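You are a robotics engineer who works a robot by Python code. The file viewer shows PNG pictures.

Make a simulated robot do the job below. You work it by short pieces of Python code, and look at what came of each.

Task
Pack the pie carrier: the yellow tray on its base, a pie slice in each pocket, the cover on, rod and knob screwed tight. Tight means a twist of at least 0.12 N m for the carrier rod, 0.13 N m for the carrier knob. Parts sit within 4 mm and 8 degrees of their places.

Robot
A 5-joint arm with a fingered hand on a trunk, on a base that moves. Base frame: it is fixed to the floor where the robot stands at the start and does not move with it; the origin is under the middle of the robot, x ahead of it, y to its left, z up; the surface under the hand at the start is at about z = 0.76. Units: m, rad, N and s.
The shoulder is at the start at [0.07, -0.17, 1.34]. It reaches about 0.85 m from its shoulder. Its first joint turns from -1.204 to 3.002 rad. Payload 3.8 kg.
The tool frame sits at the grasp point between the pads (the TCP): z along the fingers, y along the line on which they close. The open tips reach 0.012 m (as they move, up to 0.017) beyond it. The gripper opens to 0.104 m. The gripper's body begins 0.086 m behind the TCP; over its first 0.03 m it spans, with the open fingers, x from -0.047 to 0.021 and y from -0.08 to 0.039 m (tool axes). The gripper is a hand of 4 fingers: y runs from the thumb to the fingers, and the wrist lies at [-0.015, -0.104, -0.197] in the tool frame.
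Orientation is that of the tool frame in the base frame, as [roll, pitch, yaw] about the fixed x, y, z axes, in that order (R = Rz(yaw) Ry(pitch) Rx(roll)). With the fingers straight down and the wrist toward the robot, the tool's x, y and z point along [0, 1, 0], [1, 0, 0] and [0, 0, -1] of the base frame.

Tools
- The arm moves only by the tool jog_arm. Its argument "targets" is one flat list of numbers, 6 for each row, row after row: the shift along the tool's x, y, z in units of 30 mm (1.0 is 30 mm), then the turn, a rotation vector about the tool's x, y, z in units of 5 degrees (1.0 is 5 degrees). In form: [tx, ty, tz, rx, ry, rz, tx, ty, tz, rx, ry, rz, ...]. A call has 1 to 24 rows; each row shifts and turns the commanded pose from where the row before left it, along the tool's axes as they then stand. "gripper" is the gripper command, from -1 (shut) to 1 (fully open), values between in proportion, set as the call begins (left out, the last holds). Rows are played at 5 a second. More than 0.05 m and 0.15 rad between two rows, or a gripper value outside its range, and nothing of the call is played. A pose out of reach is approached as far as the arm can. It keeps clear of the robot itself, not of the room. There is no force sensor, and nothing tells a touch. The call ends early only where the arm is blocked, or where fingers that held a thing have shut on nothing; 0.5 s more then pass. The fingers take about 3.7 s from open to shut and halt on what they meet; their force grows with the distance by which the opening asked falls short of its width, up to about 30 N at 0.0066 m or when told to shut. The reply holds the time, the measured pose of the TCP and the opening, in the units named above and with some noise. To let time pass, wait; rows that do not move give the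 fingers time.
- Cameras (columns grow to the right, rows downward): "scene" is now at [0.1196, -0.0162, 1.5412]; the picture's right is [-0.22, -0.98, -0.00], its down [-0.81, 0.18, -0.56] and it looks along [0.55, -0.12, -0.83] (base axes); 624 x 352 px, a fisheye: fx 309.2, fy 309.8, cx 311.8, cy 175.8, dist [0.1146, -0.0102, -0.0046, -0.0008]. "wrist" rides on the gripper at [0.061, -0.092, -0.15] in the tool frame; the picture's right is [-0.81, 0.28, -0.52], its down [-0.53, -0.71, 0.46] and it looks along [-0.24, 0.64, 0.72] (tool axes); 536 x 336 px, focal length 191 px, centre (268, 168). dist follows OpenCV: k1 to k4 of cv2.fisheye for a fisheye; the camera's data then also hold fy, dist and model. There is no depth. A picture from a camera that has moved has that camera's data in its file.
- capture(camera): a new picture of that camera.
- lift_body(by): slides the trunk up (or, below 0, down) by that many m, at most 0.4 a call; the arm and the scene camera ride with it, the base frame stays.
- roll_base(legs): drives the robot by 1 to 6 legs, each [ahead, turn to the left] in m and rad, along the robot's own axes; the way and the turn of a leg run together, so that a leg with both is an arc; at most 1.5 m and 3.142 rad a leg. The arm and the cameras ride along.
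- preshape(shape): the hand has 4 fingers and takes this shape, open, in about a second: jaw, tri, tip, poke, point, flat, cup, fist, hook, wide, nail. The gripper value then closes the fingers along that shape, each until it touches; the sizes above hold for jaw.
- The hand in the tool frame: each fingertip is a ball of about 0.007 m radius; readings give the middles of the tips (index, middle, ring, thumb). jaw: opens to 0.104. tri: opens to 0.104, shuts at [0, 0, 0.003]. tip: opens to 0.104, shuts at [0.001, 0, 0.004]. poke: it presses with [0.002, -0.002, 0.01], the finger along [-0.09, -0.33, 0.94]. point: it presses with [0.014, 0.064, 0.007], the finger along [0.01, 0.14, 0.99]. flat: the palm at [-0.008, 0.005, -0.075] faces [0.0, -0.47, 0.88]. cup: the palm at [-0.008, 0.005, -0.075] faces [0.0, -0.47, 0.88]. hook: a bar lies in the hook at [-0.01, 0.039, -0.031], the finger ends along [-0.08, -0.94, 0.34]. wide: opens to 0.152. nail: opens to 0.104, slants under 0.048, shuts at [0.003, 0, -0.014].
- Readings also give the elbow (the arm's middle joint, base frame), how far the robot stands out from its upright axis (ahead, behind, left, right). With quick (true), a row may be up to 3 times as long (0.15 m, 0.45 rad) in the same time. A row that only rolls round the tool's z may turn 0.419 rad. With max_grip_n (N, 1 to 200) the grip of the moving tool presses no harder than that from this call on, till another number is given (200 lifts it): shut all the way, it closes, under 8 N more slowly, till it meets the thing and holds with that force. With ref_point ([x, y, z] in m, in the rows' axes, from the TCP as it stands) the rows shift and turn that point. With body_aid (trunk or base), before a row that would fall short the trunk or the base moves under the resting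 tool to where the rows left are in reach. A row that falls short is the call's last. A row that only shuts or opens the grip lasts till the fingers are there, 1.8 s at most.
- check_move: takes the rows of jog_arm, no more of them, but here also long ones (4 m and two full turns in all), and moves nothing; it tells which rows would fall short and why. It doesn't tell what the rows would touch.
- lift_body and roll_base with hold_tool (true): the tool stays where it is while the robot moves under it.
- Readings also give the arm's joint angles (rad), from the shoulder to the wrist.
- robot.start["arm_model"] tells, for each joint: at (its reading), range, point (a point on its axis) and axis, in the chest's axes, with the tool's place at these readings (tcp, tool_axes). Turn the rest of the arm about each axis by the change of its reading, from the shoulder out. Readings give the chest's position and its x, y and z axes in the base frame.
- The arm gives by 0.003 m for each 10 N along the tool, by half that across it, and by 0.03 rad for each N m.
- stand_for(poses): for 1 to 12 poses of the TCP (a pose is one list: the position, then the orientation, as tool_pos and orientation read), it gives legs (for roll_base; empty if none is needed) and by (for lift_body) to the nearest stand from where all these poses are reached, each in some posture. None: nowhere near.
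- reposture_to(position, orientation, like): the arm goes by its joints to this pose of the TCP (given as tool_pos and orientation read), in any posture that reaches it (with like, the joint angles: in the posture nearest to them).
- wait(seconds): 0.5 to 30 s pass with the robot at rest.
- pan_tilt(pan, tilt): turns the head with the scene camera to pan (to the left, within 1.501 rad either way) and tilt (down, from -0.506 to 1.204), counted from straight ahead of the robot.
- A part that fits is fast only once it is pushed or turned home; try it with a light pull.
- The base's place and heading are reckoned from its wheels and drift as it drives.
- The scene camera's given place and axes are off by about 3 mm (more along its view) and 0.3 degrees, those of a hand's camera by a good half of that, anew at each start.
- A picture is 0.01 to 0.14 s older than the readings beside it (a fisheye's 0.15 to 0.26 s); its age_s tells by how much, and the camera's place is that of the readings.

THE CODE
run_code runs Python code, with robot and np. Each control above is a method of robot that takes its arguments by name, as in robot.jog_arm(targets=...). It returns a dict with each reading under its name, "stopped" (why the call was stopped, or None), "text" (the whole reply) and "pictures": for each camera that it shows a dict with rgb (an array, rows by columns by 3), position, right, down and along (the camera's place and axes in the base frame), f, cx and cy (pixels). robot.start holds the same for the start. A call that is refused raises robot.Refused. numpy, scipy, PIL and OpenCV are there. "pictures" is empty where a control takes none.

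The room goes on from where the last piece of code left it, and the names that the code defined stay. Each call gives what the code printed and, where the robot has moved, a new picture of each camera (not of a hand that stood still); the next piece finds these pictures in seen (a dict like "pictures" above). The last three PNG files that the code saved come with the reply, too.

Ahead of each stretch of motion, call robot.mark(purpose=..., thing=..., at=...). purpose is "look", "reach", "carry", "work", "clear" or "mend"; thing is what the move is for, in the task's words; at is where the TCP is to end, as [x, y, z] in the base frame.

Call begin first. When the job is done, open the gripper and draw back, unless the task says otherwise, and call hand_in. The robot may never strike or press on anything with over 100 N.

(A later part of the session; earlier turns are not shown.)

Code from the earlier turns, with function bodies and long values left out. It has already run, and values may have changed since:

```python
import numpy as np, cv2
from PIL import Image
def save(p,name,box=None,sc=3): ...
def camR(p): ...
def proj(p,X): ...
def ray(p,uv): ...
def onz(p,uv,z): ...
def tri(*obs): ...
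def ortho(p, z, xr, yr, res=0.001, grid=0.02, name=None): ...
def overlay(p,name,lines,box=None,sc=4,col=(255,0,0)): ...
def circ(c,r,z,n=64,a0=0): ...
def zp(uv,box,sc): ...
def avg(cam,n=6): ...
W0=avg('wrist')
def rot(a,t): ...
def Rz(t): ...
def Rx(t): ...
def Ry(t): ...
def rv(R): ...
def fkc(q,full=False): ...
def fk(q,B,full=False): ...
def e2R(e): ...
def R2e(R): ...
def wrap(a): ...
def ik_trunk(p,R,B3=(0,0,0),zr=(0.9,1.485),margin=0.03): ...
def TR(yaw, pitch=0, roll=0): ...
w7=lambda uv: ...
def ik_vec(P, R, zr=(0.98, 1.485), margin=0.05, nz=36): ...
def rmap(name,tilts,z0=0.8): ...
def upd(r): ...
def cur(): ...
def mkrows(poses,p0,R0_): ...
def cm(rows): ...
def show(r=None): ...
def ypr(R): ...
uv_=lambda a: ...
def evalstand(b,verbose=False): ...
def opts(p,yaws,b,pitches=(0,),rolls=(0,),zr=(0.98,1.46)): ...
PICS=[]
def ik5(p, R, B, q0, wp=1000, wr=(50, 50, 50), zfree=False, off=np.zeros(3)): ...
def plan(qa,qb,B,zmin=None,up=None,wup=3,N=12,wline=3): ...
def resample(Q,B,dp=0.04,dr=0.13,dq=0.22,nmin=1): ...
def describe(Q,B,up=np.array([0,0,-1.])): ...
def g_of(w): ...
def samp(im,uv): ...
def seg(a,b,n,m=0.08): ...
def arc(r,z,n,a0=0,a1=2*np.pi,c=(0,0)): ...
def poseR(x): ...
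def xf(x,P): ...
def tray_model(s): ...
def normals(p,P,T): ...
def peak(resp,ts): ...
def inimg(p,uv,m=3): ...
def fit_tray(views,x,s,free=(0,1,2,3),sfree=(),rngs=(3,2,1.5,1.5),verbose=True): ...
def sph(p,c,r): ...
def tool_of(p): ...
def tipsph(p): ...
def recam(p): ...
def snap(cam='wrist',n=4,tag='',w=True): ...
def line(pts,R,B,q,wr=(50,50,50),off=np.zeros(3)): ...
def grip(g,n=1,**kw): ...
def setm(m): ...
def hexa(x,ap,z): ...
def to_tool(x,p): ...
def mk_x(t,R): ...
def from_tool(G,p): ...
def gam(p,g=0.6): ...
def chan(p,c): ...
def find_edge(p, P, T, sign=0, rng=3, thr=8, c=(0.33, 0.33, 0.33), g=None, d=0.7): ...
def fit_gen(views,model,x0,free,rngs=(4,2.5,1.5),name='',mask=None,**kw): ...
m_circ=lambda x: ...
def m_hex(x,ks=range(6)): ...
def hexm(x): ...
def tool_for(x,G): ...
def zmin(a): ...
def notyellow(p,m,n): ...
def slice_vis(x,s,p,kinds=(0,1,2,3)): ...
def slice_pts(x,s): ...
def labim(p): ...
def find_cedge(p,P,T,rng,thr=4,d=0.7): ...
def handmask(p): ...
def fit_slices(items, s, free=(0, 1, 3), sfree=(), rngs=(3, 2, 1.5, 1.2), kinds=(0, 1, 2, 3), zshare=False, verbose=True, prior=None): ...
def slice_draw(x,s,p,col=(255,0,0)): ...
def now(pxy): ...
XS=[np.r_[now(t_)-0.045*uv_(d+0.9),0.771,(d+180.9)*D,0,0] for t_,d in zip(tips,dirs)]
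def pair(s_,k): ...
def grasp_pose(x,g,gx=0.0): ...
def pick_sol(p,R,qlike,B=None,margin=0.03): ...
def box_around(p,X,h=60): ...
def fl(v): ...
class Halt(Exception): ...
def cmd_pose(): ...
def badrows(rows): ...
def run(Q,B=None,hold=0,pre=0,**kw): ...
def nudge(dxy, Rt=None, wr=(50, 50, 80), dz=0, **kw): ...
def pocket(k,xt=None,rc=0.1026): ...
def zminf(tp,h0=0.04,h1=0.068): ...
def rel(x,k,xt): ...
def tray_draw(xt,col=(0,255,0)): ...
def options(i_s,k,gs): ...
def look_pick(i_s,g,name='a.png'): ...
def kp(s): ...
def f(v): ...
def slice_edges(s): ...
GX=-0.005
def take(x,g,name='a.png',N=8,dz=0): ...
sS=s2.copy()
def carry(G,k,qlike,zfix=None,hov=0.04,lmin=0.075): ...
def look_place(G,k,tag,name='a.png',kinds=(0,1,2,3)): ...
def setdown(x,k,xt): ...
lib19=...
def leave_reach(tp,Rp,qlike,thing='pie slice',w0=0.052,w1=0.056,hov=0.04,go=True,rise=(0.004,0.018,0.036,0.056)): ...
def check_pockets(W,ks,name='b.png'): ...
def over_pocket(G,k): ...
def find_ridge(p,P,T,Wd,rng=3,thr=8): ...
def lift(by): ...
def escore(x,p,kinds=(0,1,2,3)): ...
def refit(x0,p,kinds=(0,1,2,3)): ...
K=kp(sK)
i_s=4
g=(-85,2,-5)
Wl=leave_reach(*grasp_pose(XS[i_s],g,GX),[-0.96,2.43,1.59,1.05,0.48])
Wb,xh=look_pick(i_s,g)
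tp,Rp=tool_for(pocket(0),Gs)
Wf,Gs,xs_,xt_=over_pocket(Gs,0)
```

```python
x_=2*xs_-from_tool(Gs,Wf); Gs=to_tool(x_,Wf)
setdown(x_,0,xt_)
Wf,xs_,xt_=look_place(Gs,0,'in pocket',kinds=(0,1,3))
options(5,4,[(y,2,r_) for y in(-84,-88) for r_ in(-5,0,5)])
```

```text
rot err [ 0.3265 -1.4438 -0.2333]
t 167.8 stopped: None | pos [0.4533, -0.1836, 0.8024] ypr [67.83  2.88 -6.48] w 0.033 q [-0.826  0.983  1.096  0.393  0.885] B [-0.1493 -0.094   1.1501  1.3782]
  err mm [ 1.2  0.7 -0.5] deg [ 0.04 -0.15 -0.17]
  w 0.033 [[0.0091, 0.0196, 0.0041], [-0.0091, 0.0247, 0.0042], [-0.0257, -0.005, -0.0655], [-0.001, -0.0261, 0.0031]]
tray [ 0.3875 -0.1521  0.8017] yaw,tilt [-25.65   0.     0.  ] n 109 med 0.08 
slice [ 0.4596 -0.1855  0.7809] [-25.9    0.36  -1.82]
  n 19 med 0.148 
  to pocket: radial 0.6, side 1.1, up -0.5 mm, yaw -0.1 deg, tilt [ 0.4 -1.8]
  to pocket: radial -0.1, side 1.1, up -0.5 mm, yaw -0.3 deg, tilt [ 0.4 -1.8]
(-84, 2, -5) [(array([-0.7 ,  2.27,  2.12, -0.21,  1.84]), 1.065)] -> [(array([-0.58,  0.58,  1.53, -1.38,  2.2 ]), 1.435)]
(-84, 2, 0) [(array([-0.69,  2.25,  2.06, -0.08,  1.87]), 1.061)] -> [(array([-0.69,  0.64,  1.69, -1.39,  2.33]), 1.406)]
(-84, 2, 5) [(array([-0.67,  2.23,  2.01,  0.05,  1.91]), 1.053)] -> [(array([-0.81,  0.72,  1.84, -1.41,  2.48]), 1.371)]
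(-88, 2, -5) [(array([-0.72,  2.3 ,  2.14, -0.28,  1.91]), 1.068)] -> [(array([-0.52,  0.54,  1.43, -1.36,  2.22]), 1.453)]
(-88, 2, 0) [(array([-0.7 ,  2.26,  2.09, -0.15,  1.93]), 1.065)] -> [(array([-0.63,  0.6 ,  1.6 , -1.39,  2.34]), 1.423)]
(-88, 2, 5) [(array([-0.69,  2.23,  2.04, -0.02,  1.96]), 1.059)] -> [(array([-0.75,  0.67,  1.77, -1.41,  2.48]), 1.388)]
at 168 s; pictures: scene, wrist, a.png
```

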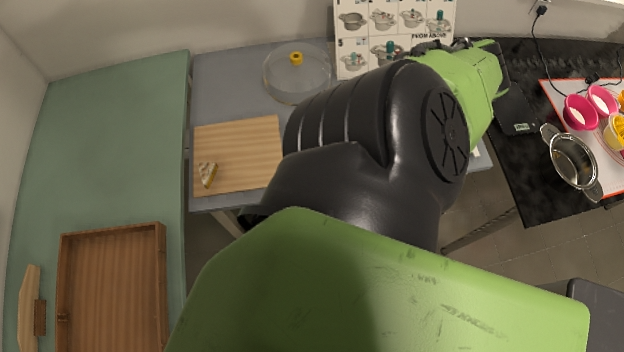

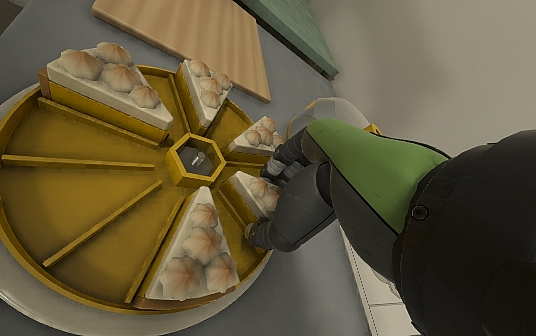

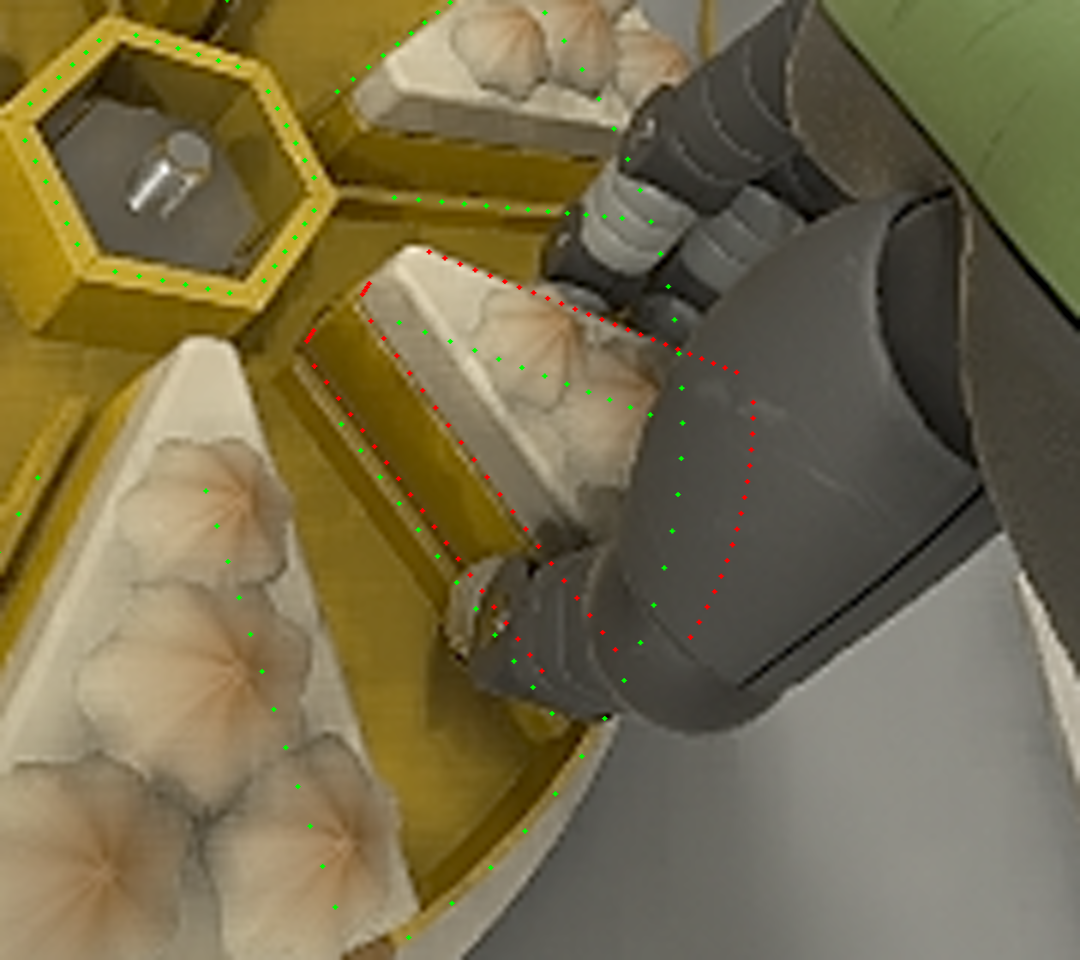

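```python
lib19=lib19.replace('>6*D','>7.5*D'); exec(lib19)
i_s=5;k_p=4;g=(-84,2,0)
Wl=leave_reach(*grasp_pose(XS[i_s],g,GX),[-0.69,2.25,2.06,-0.08,1.87])
check_pockets(Wl,[0,1,2,3,5])
Wb,xh=look_pick(i_s,g)
```

```text
pick [-0.6915  2.2445  2.0569 -0.0721  1.8666] 1.0611043495623975
  rise rot [ 0.1372 10.4622  5.692 ] [0.0015 0.0001 0.0537]
[-0.99  1.22  1.15  0.58  1.15] tcp [ 0.452 -0.164  0.861] ypr [74. -0.  4.] tilt 5 wrist [ 0.45 -0.27  1.06] elbow [ 0.29 -0.3   1.29]
[-0.99  1.42  1.39  0.47  1.31] tcp [ 0.43  -0.053  0.899] ypr [80.  1. 10.] tilt 10 wrist [ 0.46 -0.17  1.09] elbow [ 0.33 -0.26  1.33]
[-0.95  1.64  1.61  0.33  1.48] tcp [0.398 0.05  0.948] ypr [86.  1. 12.] tilt 12 wrist [ 0.44 -0.06  1.14] elbow [ 0.36 -0.2   1.37]
[-0.86  1.89  1.82  0.16  1.65] tcp [0.358 0.142 1.013] ypr [91.  1.  9.] tilt 9 wrist [0.41 0.04 1.2 ] elbow [ 0.37 -0.14  1.43]
[-0.72  2.19  2.02 -0.04  1.83] tcp [0.312 0.217 1.094] ypr [95.  2.  2.] tilt 2 wrist [0.34 0.11 1.29] elbow [ 0.35 -0.07  1.51]
t 170.4 stopped: None | pos [0.4554, -0.182, 0.8563] ypr [73.16 -0.66  3.38] w 0.0524 q [-0.991  1.197  1.115  0.585  1.126] B [-0.1492 -0.0939  1.1501  1.3782]
  err mm [0.4 1.4 0.1] deg [-0.16  0.12 -0.18]
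t 173.6 stopped: None | pos [0.3041, 0.2276, 1.1099] ypr [96.06  1.92 -0.17] w 0.0563 q [-0.689  2.253  2.054 -0.068  1.871] B [-0.1496 -0.0953  1.1501  1.3775]
  err mm [-0.5  0.6  0.5] deg [-0.06 -0.16  0.18]
t 177.1 stopped: None | pos [0.3046, 0.2273, 0.8323] ypr [96.11  1.98  0.  ] w 0.0563 q [-0.688  2.251  2.051 -0.061  1.871] B [-0.1505 -0.0947  1.1501  1.0975]
tray [ 0.3863 -0.1523  0.8024] yaw,tilt [-25.64   0.     0.  ] n 118 med 0.096 
slice [ 0.458  -0.1875  0.7821] [-25.48   0.     0.  ]
  n 42 med 0.163 
  to pocket: radial 0.3, side -0.8, up 0.0 mm, yaw 0.2 deg, tilt [0. 0.]
slice [ 0.4514 -0.1084  0.7821] [33.85  0.    0.  ]
  n 54 med 0.199 
  to pocket: radial -1.1, side -0.5, up 0.0 mm, yaw -0.5 deg, tilt [0. 0.]
slice [ 0.3801 -0.0735  0.7821] [95.49  0.    0.  ]
  n 38 med 0.186 
  to pocket: radial -0.6, side 0.2, up 0.0 mm, yaw 1.1 deg, tilt [0. 0.]
slice [ 0.3145 -0.1175  0.7821] [153.76   0.     0.  ]
  n 57 med 0.235 
  to pocket: radial 0.2, side -0.3, up 0.0 mm, yaw -0.6 deg, tilt [0. 0.]
slice [ 0.3928 -0.2326  0.7821] [-85.44   0.     0.  ]
  n 52 med 0.208 
  to pocket: radial 1.0, side 0.3, up 0.0 mm, yaw 0.2 deg, tilt [0. 0.]
slice [0.3102 0.2267 0.77  ] [360.2   0.    0. ]
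  n 57 med 0.104 
  was [0.3105 0.227 ] 359.8665269605153
  to go [-0.0005 -0.0005 -0.0403]
at 178 s; pictures: scene, wrist, b.png, a.png
```

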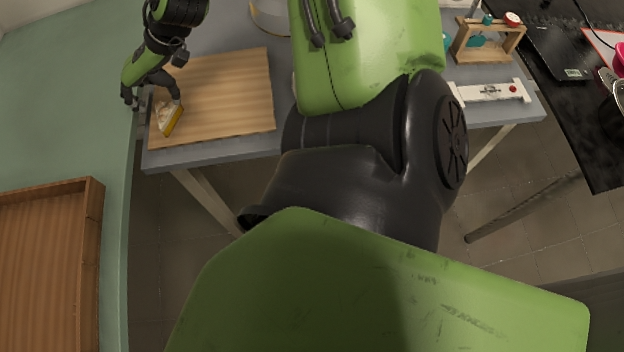

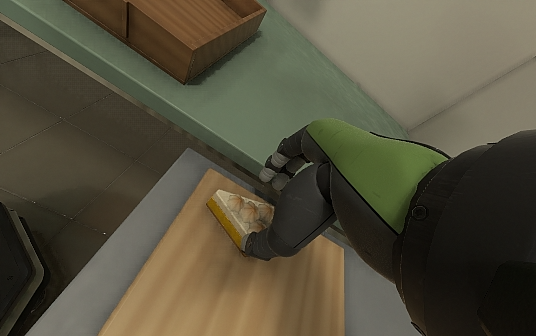

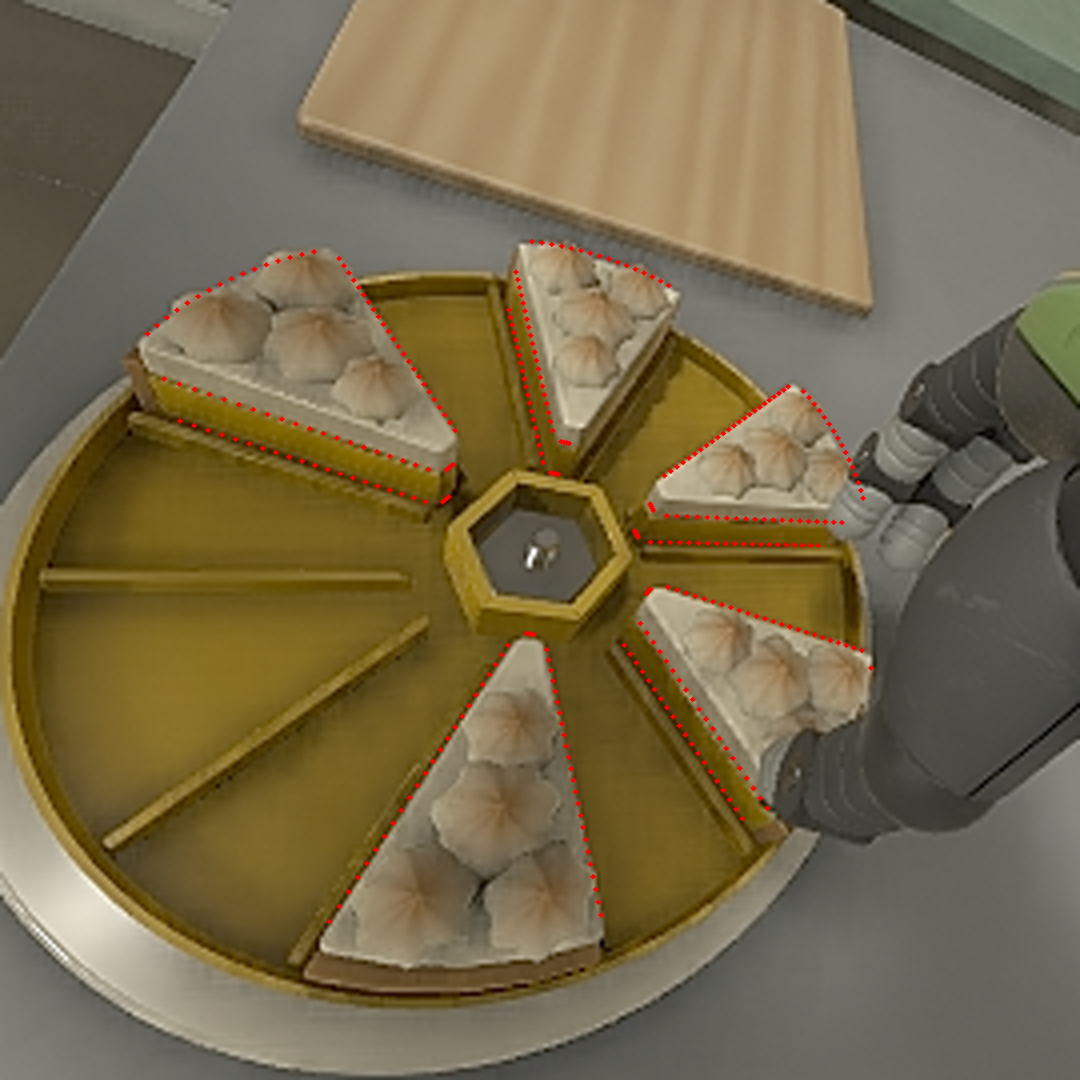

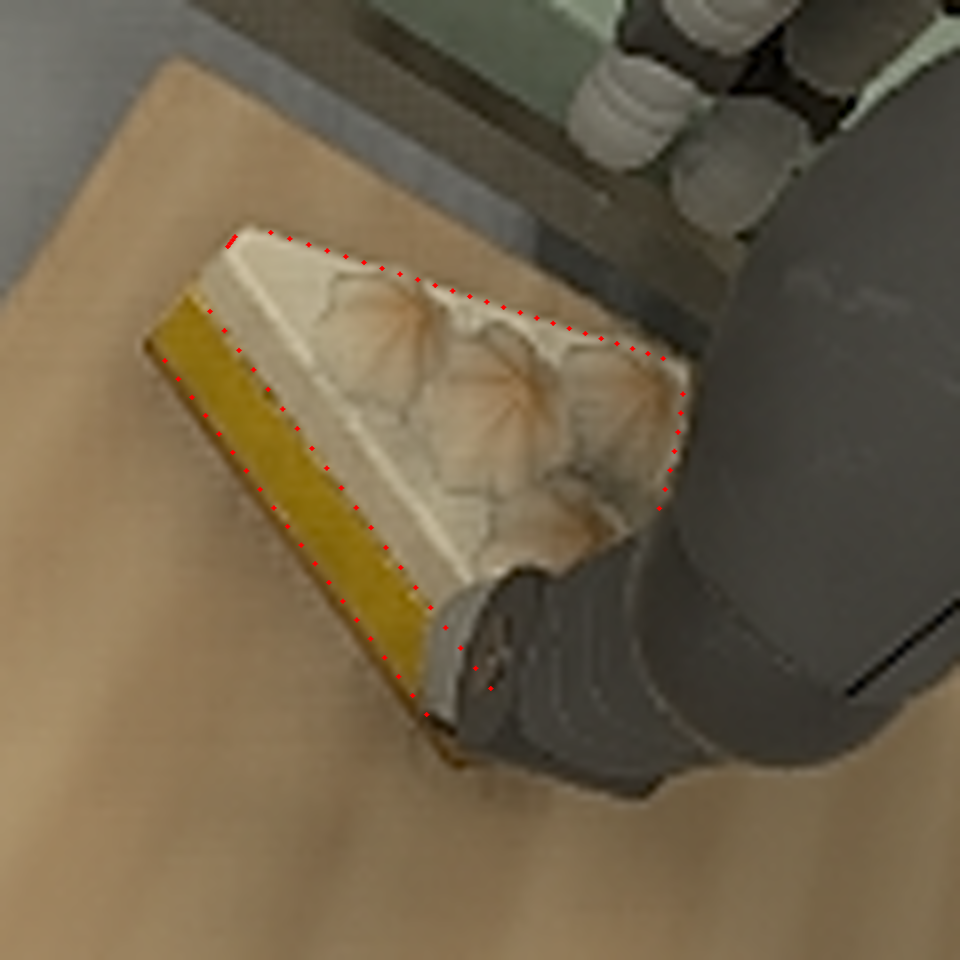

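```python
XS[i_s]=xh
Wd,Gs=take(xh,g)
tp,Rp=tool_for(pocket(4),Gs); print(ypr(Rp),ik_trunk(tp,Rp,cur()[1][:3]))
```

```text
off [-0.0005 -0.0005 -0.0403]
t 178.8 stopped: None | pos [0.3048, 0.2266, 0.7928] ypr [96.11  1.98  0.  ] w 0.0563 q [-0.688  2.25   2.053 -0.065  1.869] B [-0.15   -0.0954  1.1501  1.0605]
t 180.7 stopped: None | pos [0.3049, 0.2265, 0.7924] ypr [96.11  1.98  0.  ] w 0.0324 q [-0.688  2.25   2.053 -0.065  1.869] B [-0.1499 -0.0953  1.1501  1.0605]
  tips [[0.0074, 0.0219, 0.004], [-0.0077, 0.0262, 0.0043], [-0.0243, -0.0074, -0.0615], [-0.0002, -0.0245, 0.0031]]
  w 0.0324 [[0.0074, 0.0219, 0.004], [-0.0077, 0.0262, 0.0043], [-0.025, -0.0059, -0.0636], [-0.0002, -0.0245, 0.0031]]
slice [0.3116 0.2273 0.77  ] [360.94   0.     0.  ]
  n 34 med 0.068 
  in hand [-0.0067 -0.0007  0.0224]
[-50.1799   1.982   -0.    ] [(array([-0.6841,  0.6286,  1.6784, -1.3979,  2.3314]), 1.408169387423632)]
at 181 s; pictures: scene, wrist, a.png
```

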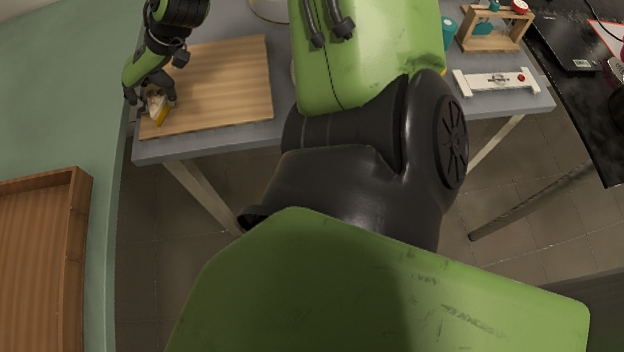

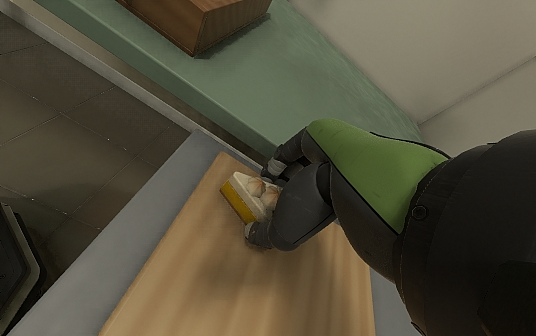

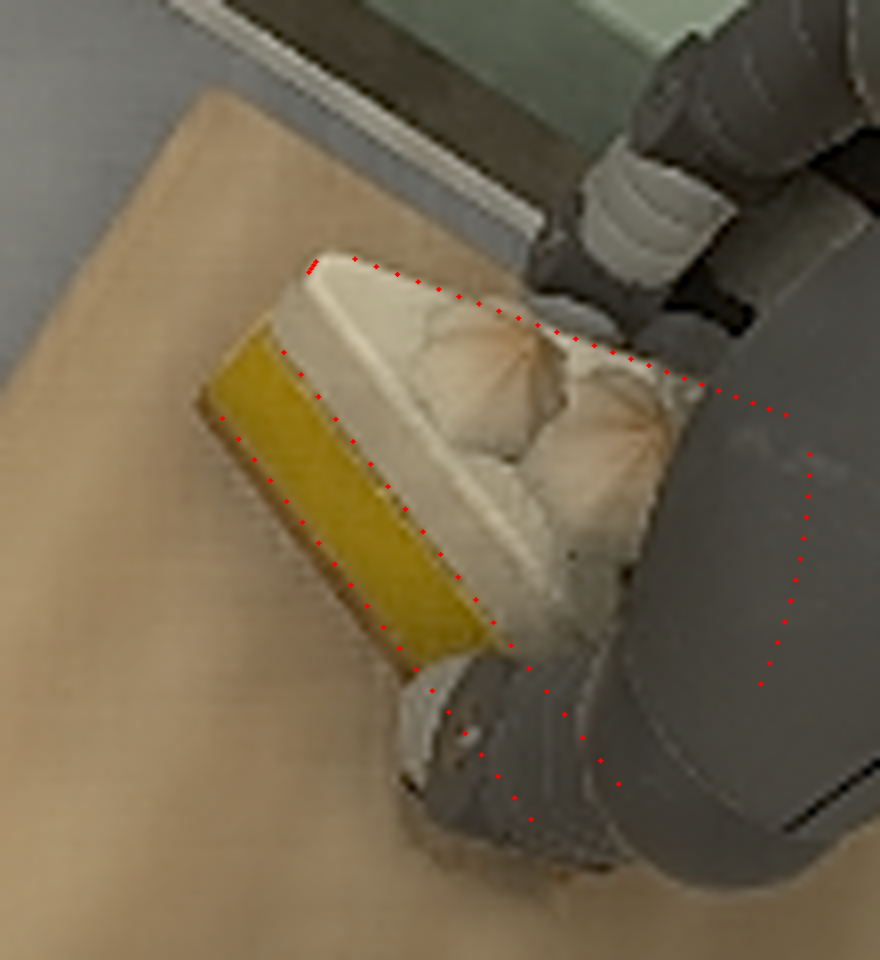

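```python
carry(Gs,4,[-0.68,0.63,1.68,-1.4,2.33],hov=0.0508)
Wf,Gs,xs_,xt_=over_pocket(Gs,4)
```

```text
place [ 0.3264 -0.1929  0.8034] [-50.1799   1.982   -0.    ] [-0.6841  0.6286  1.6784 -1.3979  2.3314] 1.408169387423632 rot err [-0.005  -0.014   0.0003]
[-0.72  2.2   2.06 -0.12  1.86] tcp [0.312 0.219 1.176] ypr [93.  2.  0.] tilt 0 wrist [0.33 0.11 1.37] elbow [ 0.35 -0.07  1.59]
[-0.87  1.92  2.06 -0.42  1.83] tcp [0.354 0.149 1.093] ypr [72.  2.  0.] tilt 0 wrist [0.33 0.04 1.29] elbow [ 0.37 -0.13  1.51]
[-0.92  1.63  2.05 -0.66  1.86] tcp [0.384 0.072 1.04 ] ypr [50.  2.  0.] tilt 0 wrist [ 0.32 -0.02  1.23] elbow [ 0.36 -0.21  1.45]
[-0.92  1.37  2.03 -0.86  1.91] tcp [ 0.399 -0.003  1.   ] ypr [28.  2.  0.] tilt 0 wrist [ 0.31 -0.07  1.19] elbow [ 0.32 -0.27  1.4 ]
[-0.88  1.13  1.97 -1.04  1.98] tcp [ 0.399 -0.071  0.963] ypr [5. 2. 0.] tilt 0 wrist [ 0.29 -0.1   1.16] elbow [ 0.28 -0.31  1.34]
[-0.81  0.92  1.88 -1.21  2.09] tcp [ 0.383 -0.13   0.923] ypr [-17.   2.   0.] tilt 0 wrist [ 0.27 -0.11  1.12] elbow [ 0.23 -0.33  1.3 ]
[-0.73  0.72  1.76 -1.34  2.24] tcp [ 0.349 -0.175  0.878] ypr [-39.   2.   0.] tilt 0 wrist [ 0.25 -0.12  1.07] elbow [ 0.18 -0.33  1.25]
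t 186.1 stopped: None | pos [0.3056, 0.2271, 1.1883] ypr [96.16  1.92  0.  ] w 0.0313 q [-0.691  2.248  2.051 -0.065  1.868] B [-0.1487 -0.0948  1.1501  1.4588]
t 190.9 stopped: None | pos [0.3285, -0.1921, 0.8537] ypr [-49.9    2.21   0.11] w 0.0316 q [-0.681  0.632  1.681 -1.401  2.33 ] B [-0.1486 -0.0947  1.1501  1.4585]
  err mm [ 0.7  0.5 -0.6] deg [-0.1  -0.22  0.29]
  w 0.0316 [[0.0087, 0.0204, 0.004], [-0.0093, 0.0237, 0.0038], [-0.0248, -0.0043, -0.0655], [0.0014, -0.0265, 0.0038]]
tray [ 0.386  -0.1527  0.8018] yaw,tilt [-25.54   0.     0.  ] n 108 med 0.129 
slice [ 0.3232 -0.1948  0.8314] [-146.71   -0.18   -0.15]
  n 28 med 0.353 
  to pocket: radial -3.1, side 0.9, up 49.9 mm, yaw 0.5 deg, tilt [-0.2 -0.1]
  to pocket: radial -3.9, side -0.8, up 49.9 mm, yaw -1.2 deg, tilt [-0.2 -0.1]
t 192.4 stopped: None | pos [0.3273, -0.1911, 0.8157] ypr [-49.9    2.21   0.11] w 0.0322 q [-0.682  0.632  1.682 -1.403  2.328] B [-0.1493 -0.0946  1.1501  1.4182]
  w 0.0322 [[0.0087, 0.0204, 0.004], [-0.0079, 0.024, 0.003], [-0.0248, -0.0043, -0.0655], [-0.0005, -0.0268, 0.0029]]
tray [ 0.3859 -0.1522  0.8016] yaw,tilt [-25.65   0.     0.  ] n 95 med 0.108 
slice [ 0.3207 -0.1925  0.7931] [-148.18    0.09    0.07]
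  n 28 med 0.305 
  to pocket: radial -3.2, side -0.7, up 11.8 mm, yaw -0.3 deg, tilt [0.1 0.1]
  to pocket: radial -3.0, side -3.6, up 11.8 mm, yaw -2.5 deg, tilt [0.1 0.1]
at 193 s; pictures: scene, wrist, b.png, a.png
```

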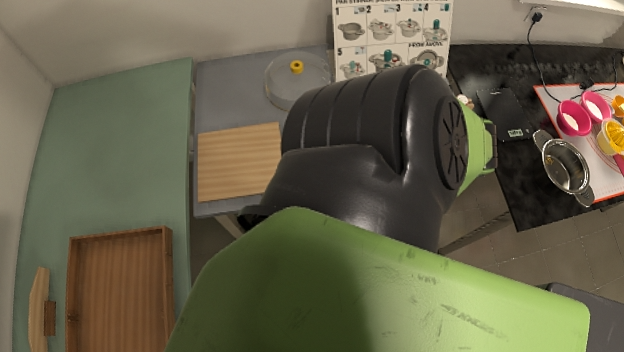

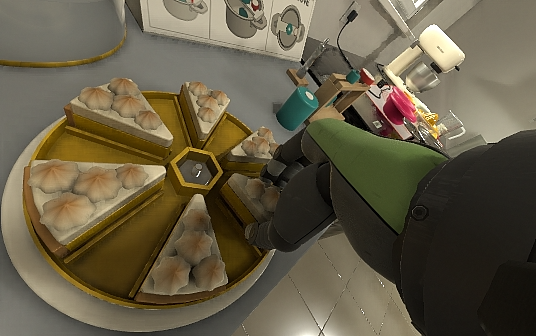

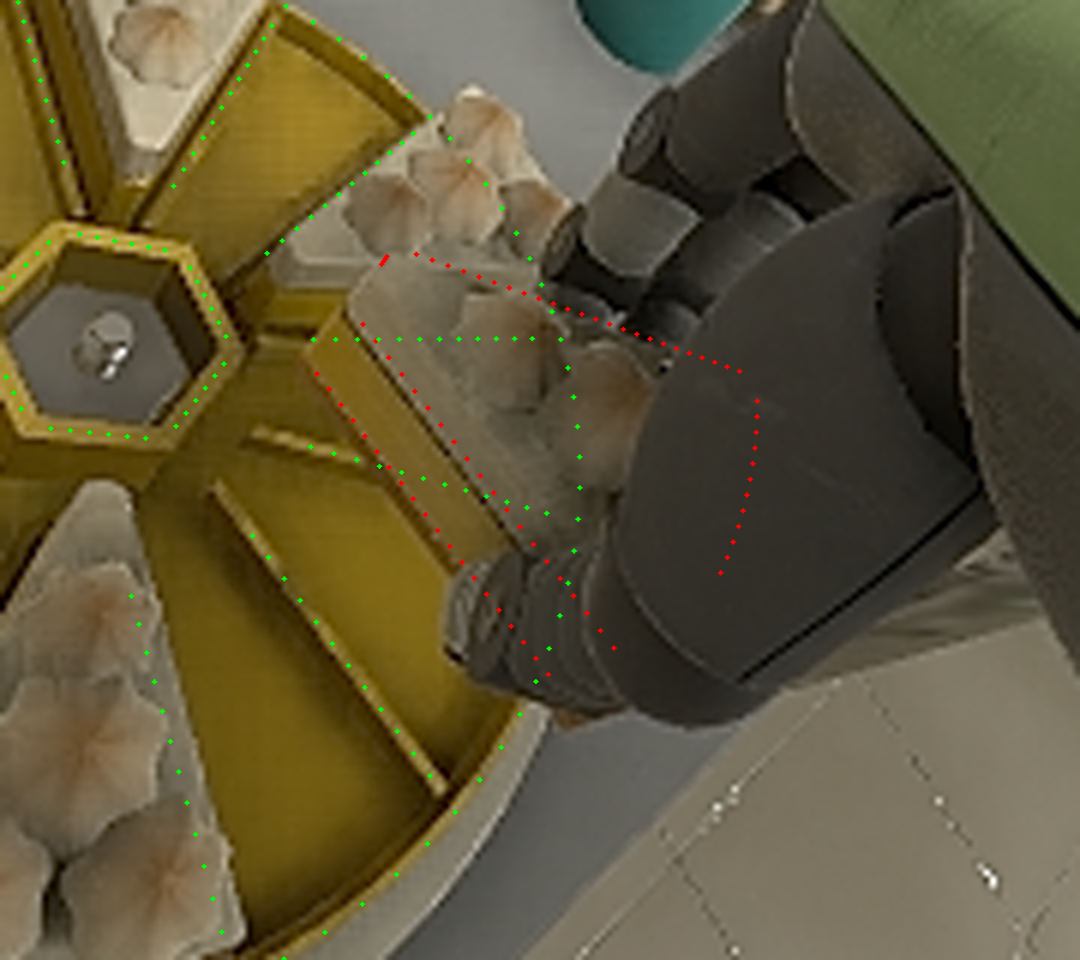

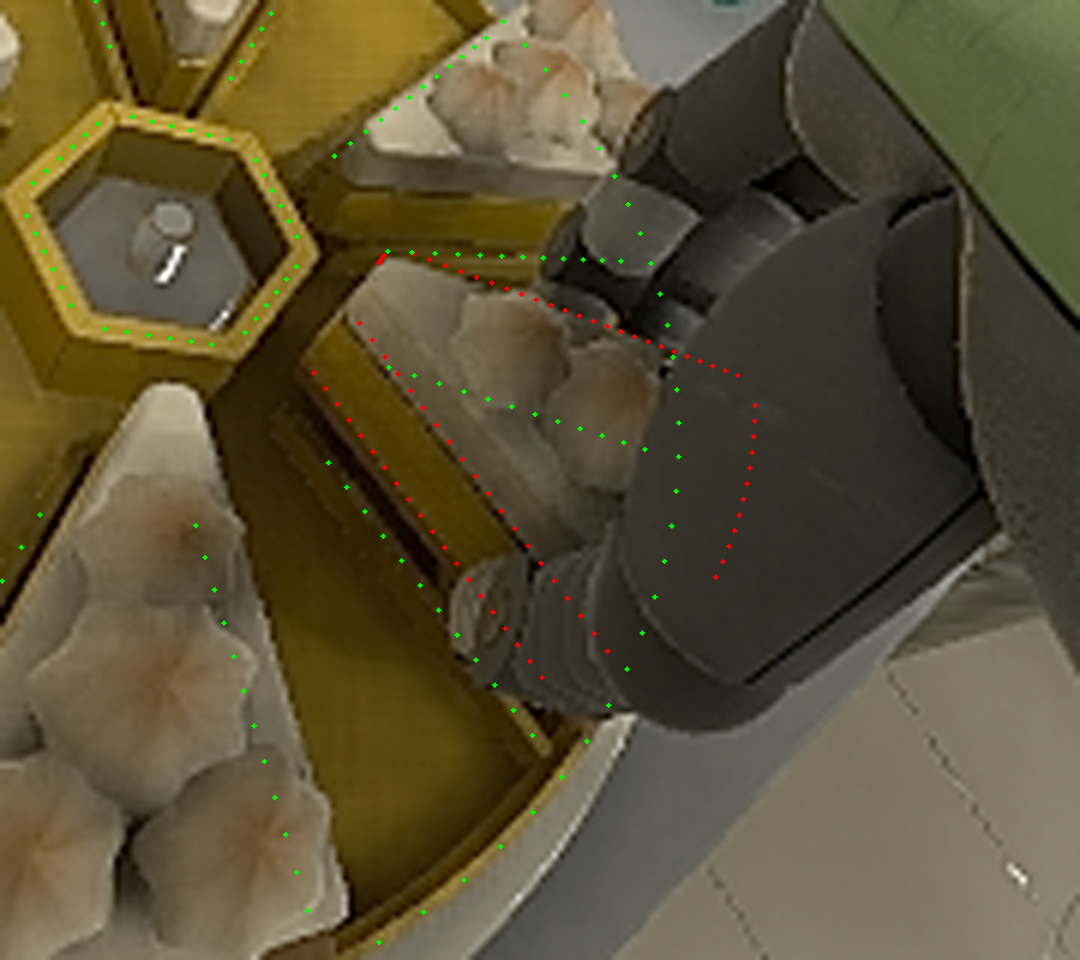

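```python
xd=refit(xh,Wd); G0=to_tool(xd,Wd)
def kdraw(x): return [(xf(x,K[k]-[0.0012,0,-0.0005])[None],(0,0,255)) for k in('d1','d2','tt+','tt-','ty+','ty-','tb+','tb-','cb-','ct-')]
w12=avg('wrist',12); Wf['rgb']=w12['rgb']; Wf.pop('lab',None)
def bright(p,k,g=0.8):
    w=dict(p); w['rgb']=255*np.clip(p['rgb']*k/255,0,1)**g; return w
bx=(212,160,292,260)
ims=[overlay(bright(w,k),None,slice_draw(from_tool(G0,w),sS,w)+kdraw(from_tool(G0,w)),bx,10) for w,k in((Wd,1.3),(Wf,2.3))]
Image.fromarray(np.hstack(ims)).save('a.png'); rel(from_tool(G0,Wf),4,xt_)
```

```text
slice [0.3116 0.2273 0.77  ] [360.94   0.     0.  ]
  n 34 med 0.068 
  to pocket: radial -2.7, side 0.2, up 11.8 mm, yaw 0.5 deg, tilt [0.1 0.1]
at 193 s; pictures: a.png
```

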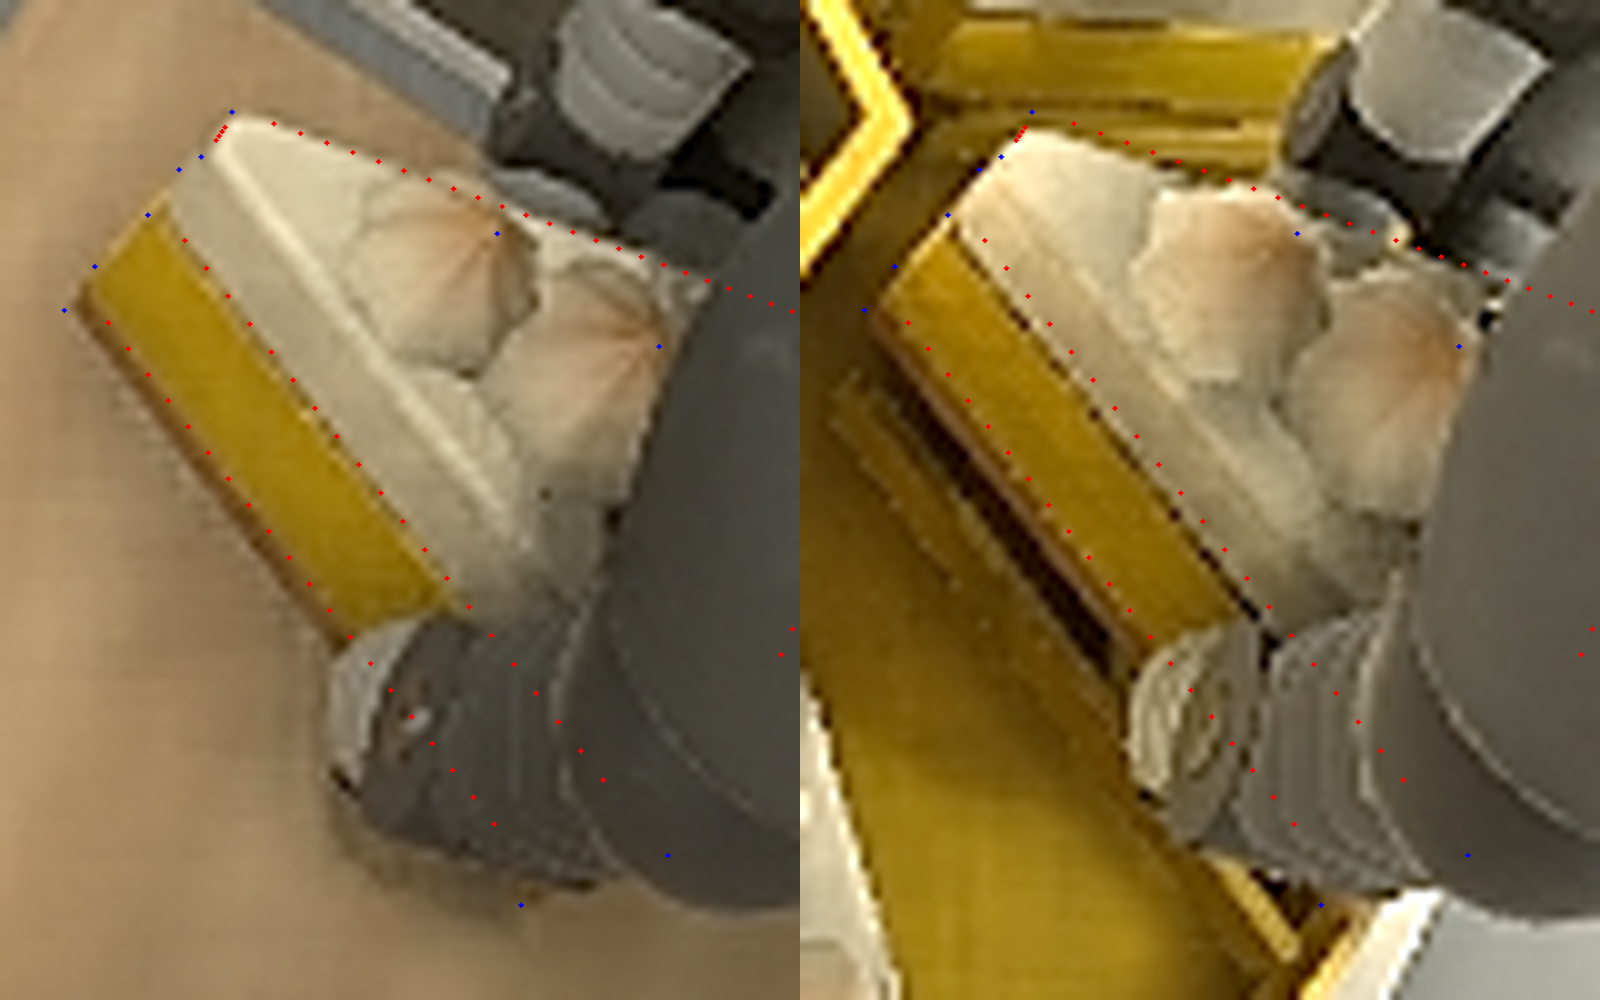

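```python
Gs=(G0[0]+[0,-0.0015,0.0002],G0[1]); x_=from_tool(Gs,Wf); rel(x_,4,xt_)
setdown(x_,4,xt_)
Wf,xs_,xt_=look_place(Gs,4,'in pocket',kinds=(0,1,3))
overlay(bright(Wf,2),'a.png',slice_draw(from_tool(Gs,Wf),sS,Wf)+tray_draw(xt_),(170,130,350,290),6)
```

```text
to pocket: radial -2.6, side -1.3, up 11.6 mm, yaw 0.5 deg, tilt [0.1 0.1]
  rot err [ 0.2495  0.6428 -0.0705]
t 193.9 stopped: None | pos [0.3269, -0.1935, 0.8032] ypr [-50.57   1.47  -0.46] w 0.0322 q [-0.658  0.609  1.628 -1.372  2.313] B [-0.149  -0.0945  1.1501  1.4183]
  err mm [-0.5  1.2  0.1] deg [-0.12  0.16  0.08]
  w 0.0322 [[0.0087, 0.0204, 0.004], [-0.0079, 0.024, 0.003], [-0.0248, -0.0043, -0.0655], [-0.0005, -0.0268, 0.0029]]
tray [ 0.386  -0.152   0.8021] yaw,tilt [-25.59   0.     0.  ] n 100 med 0.129 
slice [ 0.3201 -0.1953  0.7809] [-148.17    0.11    0.68]
  n 21 med 0.209 
  to pocket: radial -0.1, side 0.1, up -0.9 mm, yaw -0.2 deg, tilt [0.1 0.7]
  to pocket: radial -0.7, side -1.6, up -0.9 mm, yaw -2.6 deg, tilt [0.1 0.7]
at 194 s; pictures: scene, wrist, a.png
```

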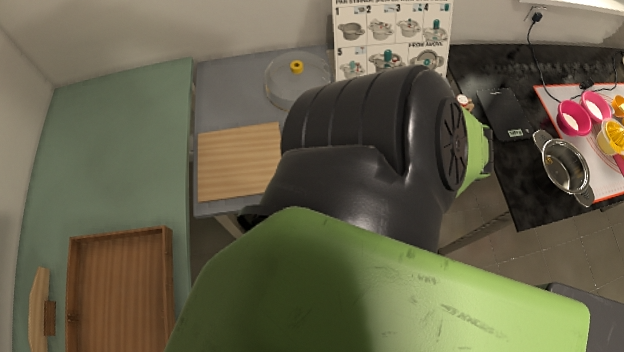

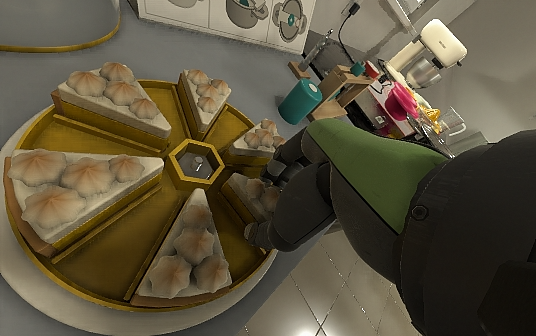

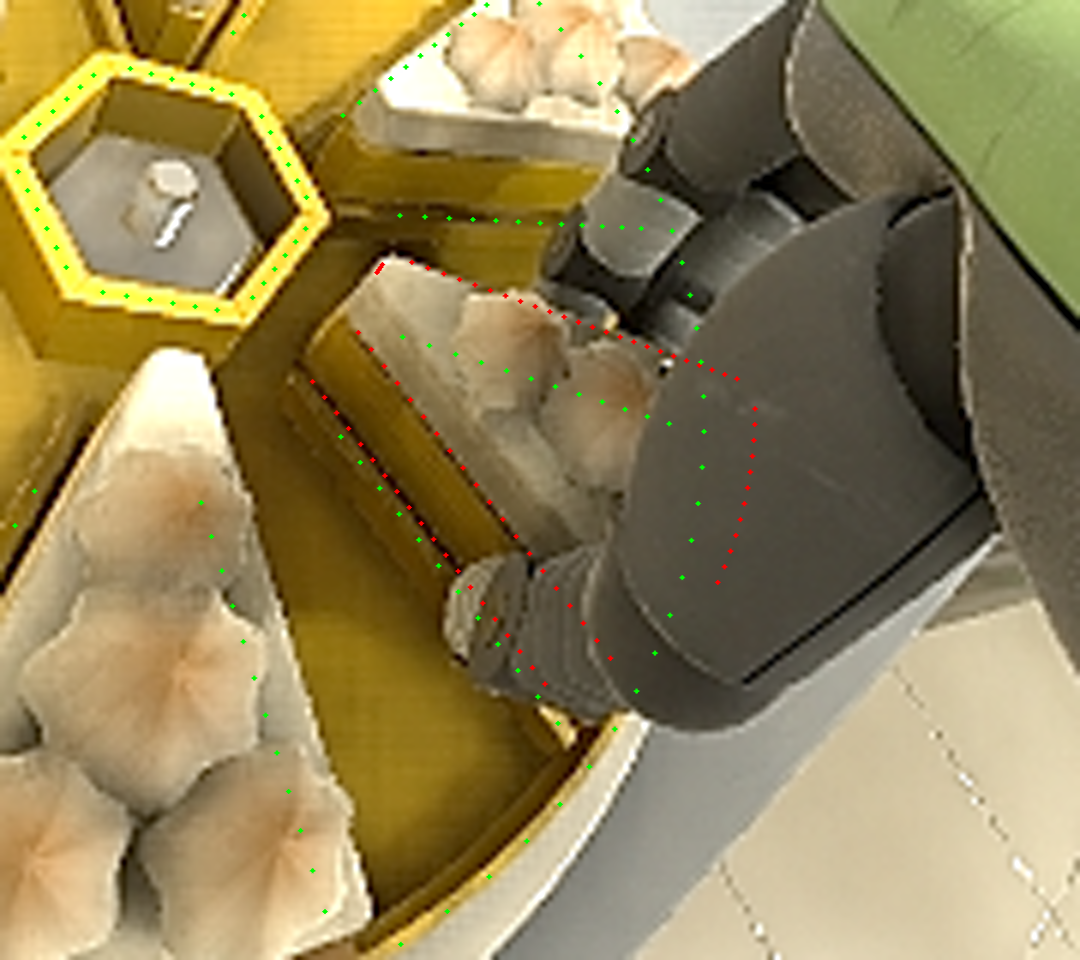

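```python
q,B,p,R=cur()
Q1=line([p+[0,0,z] for z in(0.004,0.018,0.036,0.056,0.075)],R,B,q); describe(Q1,B)
robot.mark(purpose='clear',thing='pie slice',at=fl(p+[0,0,0.075]))
run(np.vstack([[q]*4,Q1]),gripper=g_of(0.052))
Wl=snap(tag='all slices',n=8)
check_pockets(Wl,range(6))
RV=[p_ for p_ in PICS if p_['cam']=='wrist' and p_ is not W0 and inimg(p_,proj(p_,np.array([[0.59,-0.52,0.77],[0.59,-0.52,0.88]]))).all() and samp(handmask(p_),proj(p_,np.array([[0.59,-0.52,0.77],[0.59,-0.52,0.88]]))).max()<0.1]
print([(p_['tag'],p_['position'].round(3)) for p_ in RV])
ims=[overlay(gam(p_,.75),None,[],box_around(p_,[0.59,-0.52,0.825],35),6) for p_ in RV[-8:]]
Image.fromarray(np.vstack([np.hstack(ims[:4]),np.hstack(ims[4:])])).save('a.png')
```

```text
[-0.67  0.62  1.65 -1.38  2.32] tcp [ 0.327 -0.194  0.807] ypr [-50.   2.  -0.] tilt 2 wrist [ 0.25 -0.12  1.  ] elbow [ 0.15 -0.32  1.18]
[-0.7   0.64  1.71 -1.42  2.35] tcp [ 0.327 -0.194  0.821] ypr [-50.   3.   0.] tilt 3 wrist [ 0.24 -0.12  1.01] elbow [ 0.16 -0.32  1.19]
[-0.74  0.67  1.78 -1.47  2.38] tcp [ 0.327 -0.194  0.839] ypr [-50.   4.   1.] tilt 4 wrist [ 0.24 -0.12  1.03] elbow [ 0.16 -0.33  1.2 ]
[-0.78  0.71  1.86 -1.52  2.42] tcp [ 0.327 -0.194  0.859] ypr [-49.   5.   2.] tilt 5 wrist [ 0.23 -0.12  1.05] elbow [ 0.17 -0.34  1.22]
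[-0.82  0.75  1.93 -1.56  2.46] tcp [ 0.327 -0.194  0.878] ypr [-49.   6.   3.] tilt 7 wrist [ 0.23 -0.12  1.06] elbow [ 0.18 -0.34  1.23]
t 196.7 stopped: None | pos [0.327, -0.1943, 0.8781] ypr [-48.88   6.27   2.31] w 0.0524 q [-0.817  0.749  1.934 -1.573  2.456] B [-0.1492 -0.0947  1.1501  1.4183]
  err mm [ 0.5 -0.5 -0. ] deg [-0.21  0.08 -0.14]
tray [ 0.3851 -0.1522  0.8029] yaw,tilt [-25.67   0.     0.  ] n 109 med 0.144 
slice [ 0.4571 -0.1864  0.7826] [-25.47   0.     0.  ]
  n 40 med 0.139 
  to pocket: radial 0.1, side 0.4, up 0.0 mm, yaw 0.2 deg, tilt [0. 0.]
slice [ 0.45   -0.107   0.7826] [33.8  0.   0. ]
  n 53 med 0.177 
  to pocket: radial -0.5, side 0.8, up 0.0 mm, yaw -0.5 deg, tilt [0. 0.]
slice [ 0.3789 -0.0736  0.7826] [94.68  0.    0.  ]
  n 46 med 0.164 
  to pocket: radial -0.7, side 0.3, up 0.0 mm, yaw 0.4 deg, tilt [0. 0.]
slice [ 0.3133 -0.1167  0.7826] [153.92   0.     0.  ]
  n 63 med 0.143 
  to pocket: radial 0.5, side -0.9, up 0.0 mm, yaw -0.4 deg, tilt [0. 0.]
slice [ 0.3197 -0.197   0.7826] [-144.85    0.      0.  ]
  n 49 med 0.156 
  to pocket: radial -0.3, side 0.1, up 0.0 mm, yaw 0.8 deg, tilt [0. 0.]
slice [ 0.391  -0.2319  0.7826] [-85.44   0.     0.  ]
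  n 54 med 0.061 
  to pocket: radial 0.3, side -0.1, up 0.0 mm, yaw 0.2 deg, tilt [0. 0.]
[('over pocket', array([ 0.444, -0.001,  0.988])), ('over pocket low', array([ 0.445, -0.003,  0.959])), ('in pocket', array([ 0.446, -0.004,  0.95 ])), ('left', array([0.436, 0.004, 0.999])), ('over pocket', array([ 0.313, -0.08 ,  0.999])), ('over pocket low', array([ 0.313, -0.08 ,  0.961])), ('in pocket', array([ 0.315, -0.083,  0.949])), ('all slices', array([ 0.297, -0.078,  1.018]))]
at 197 s; pictures: scene, wrist, b.png, a.png
```

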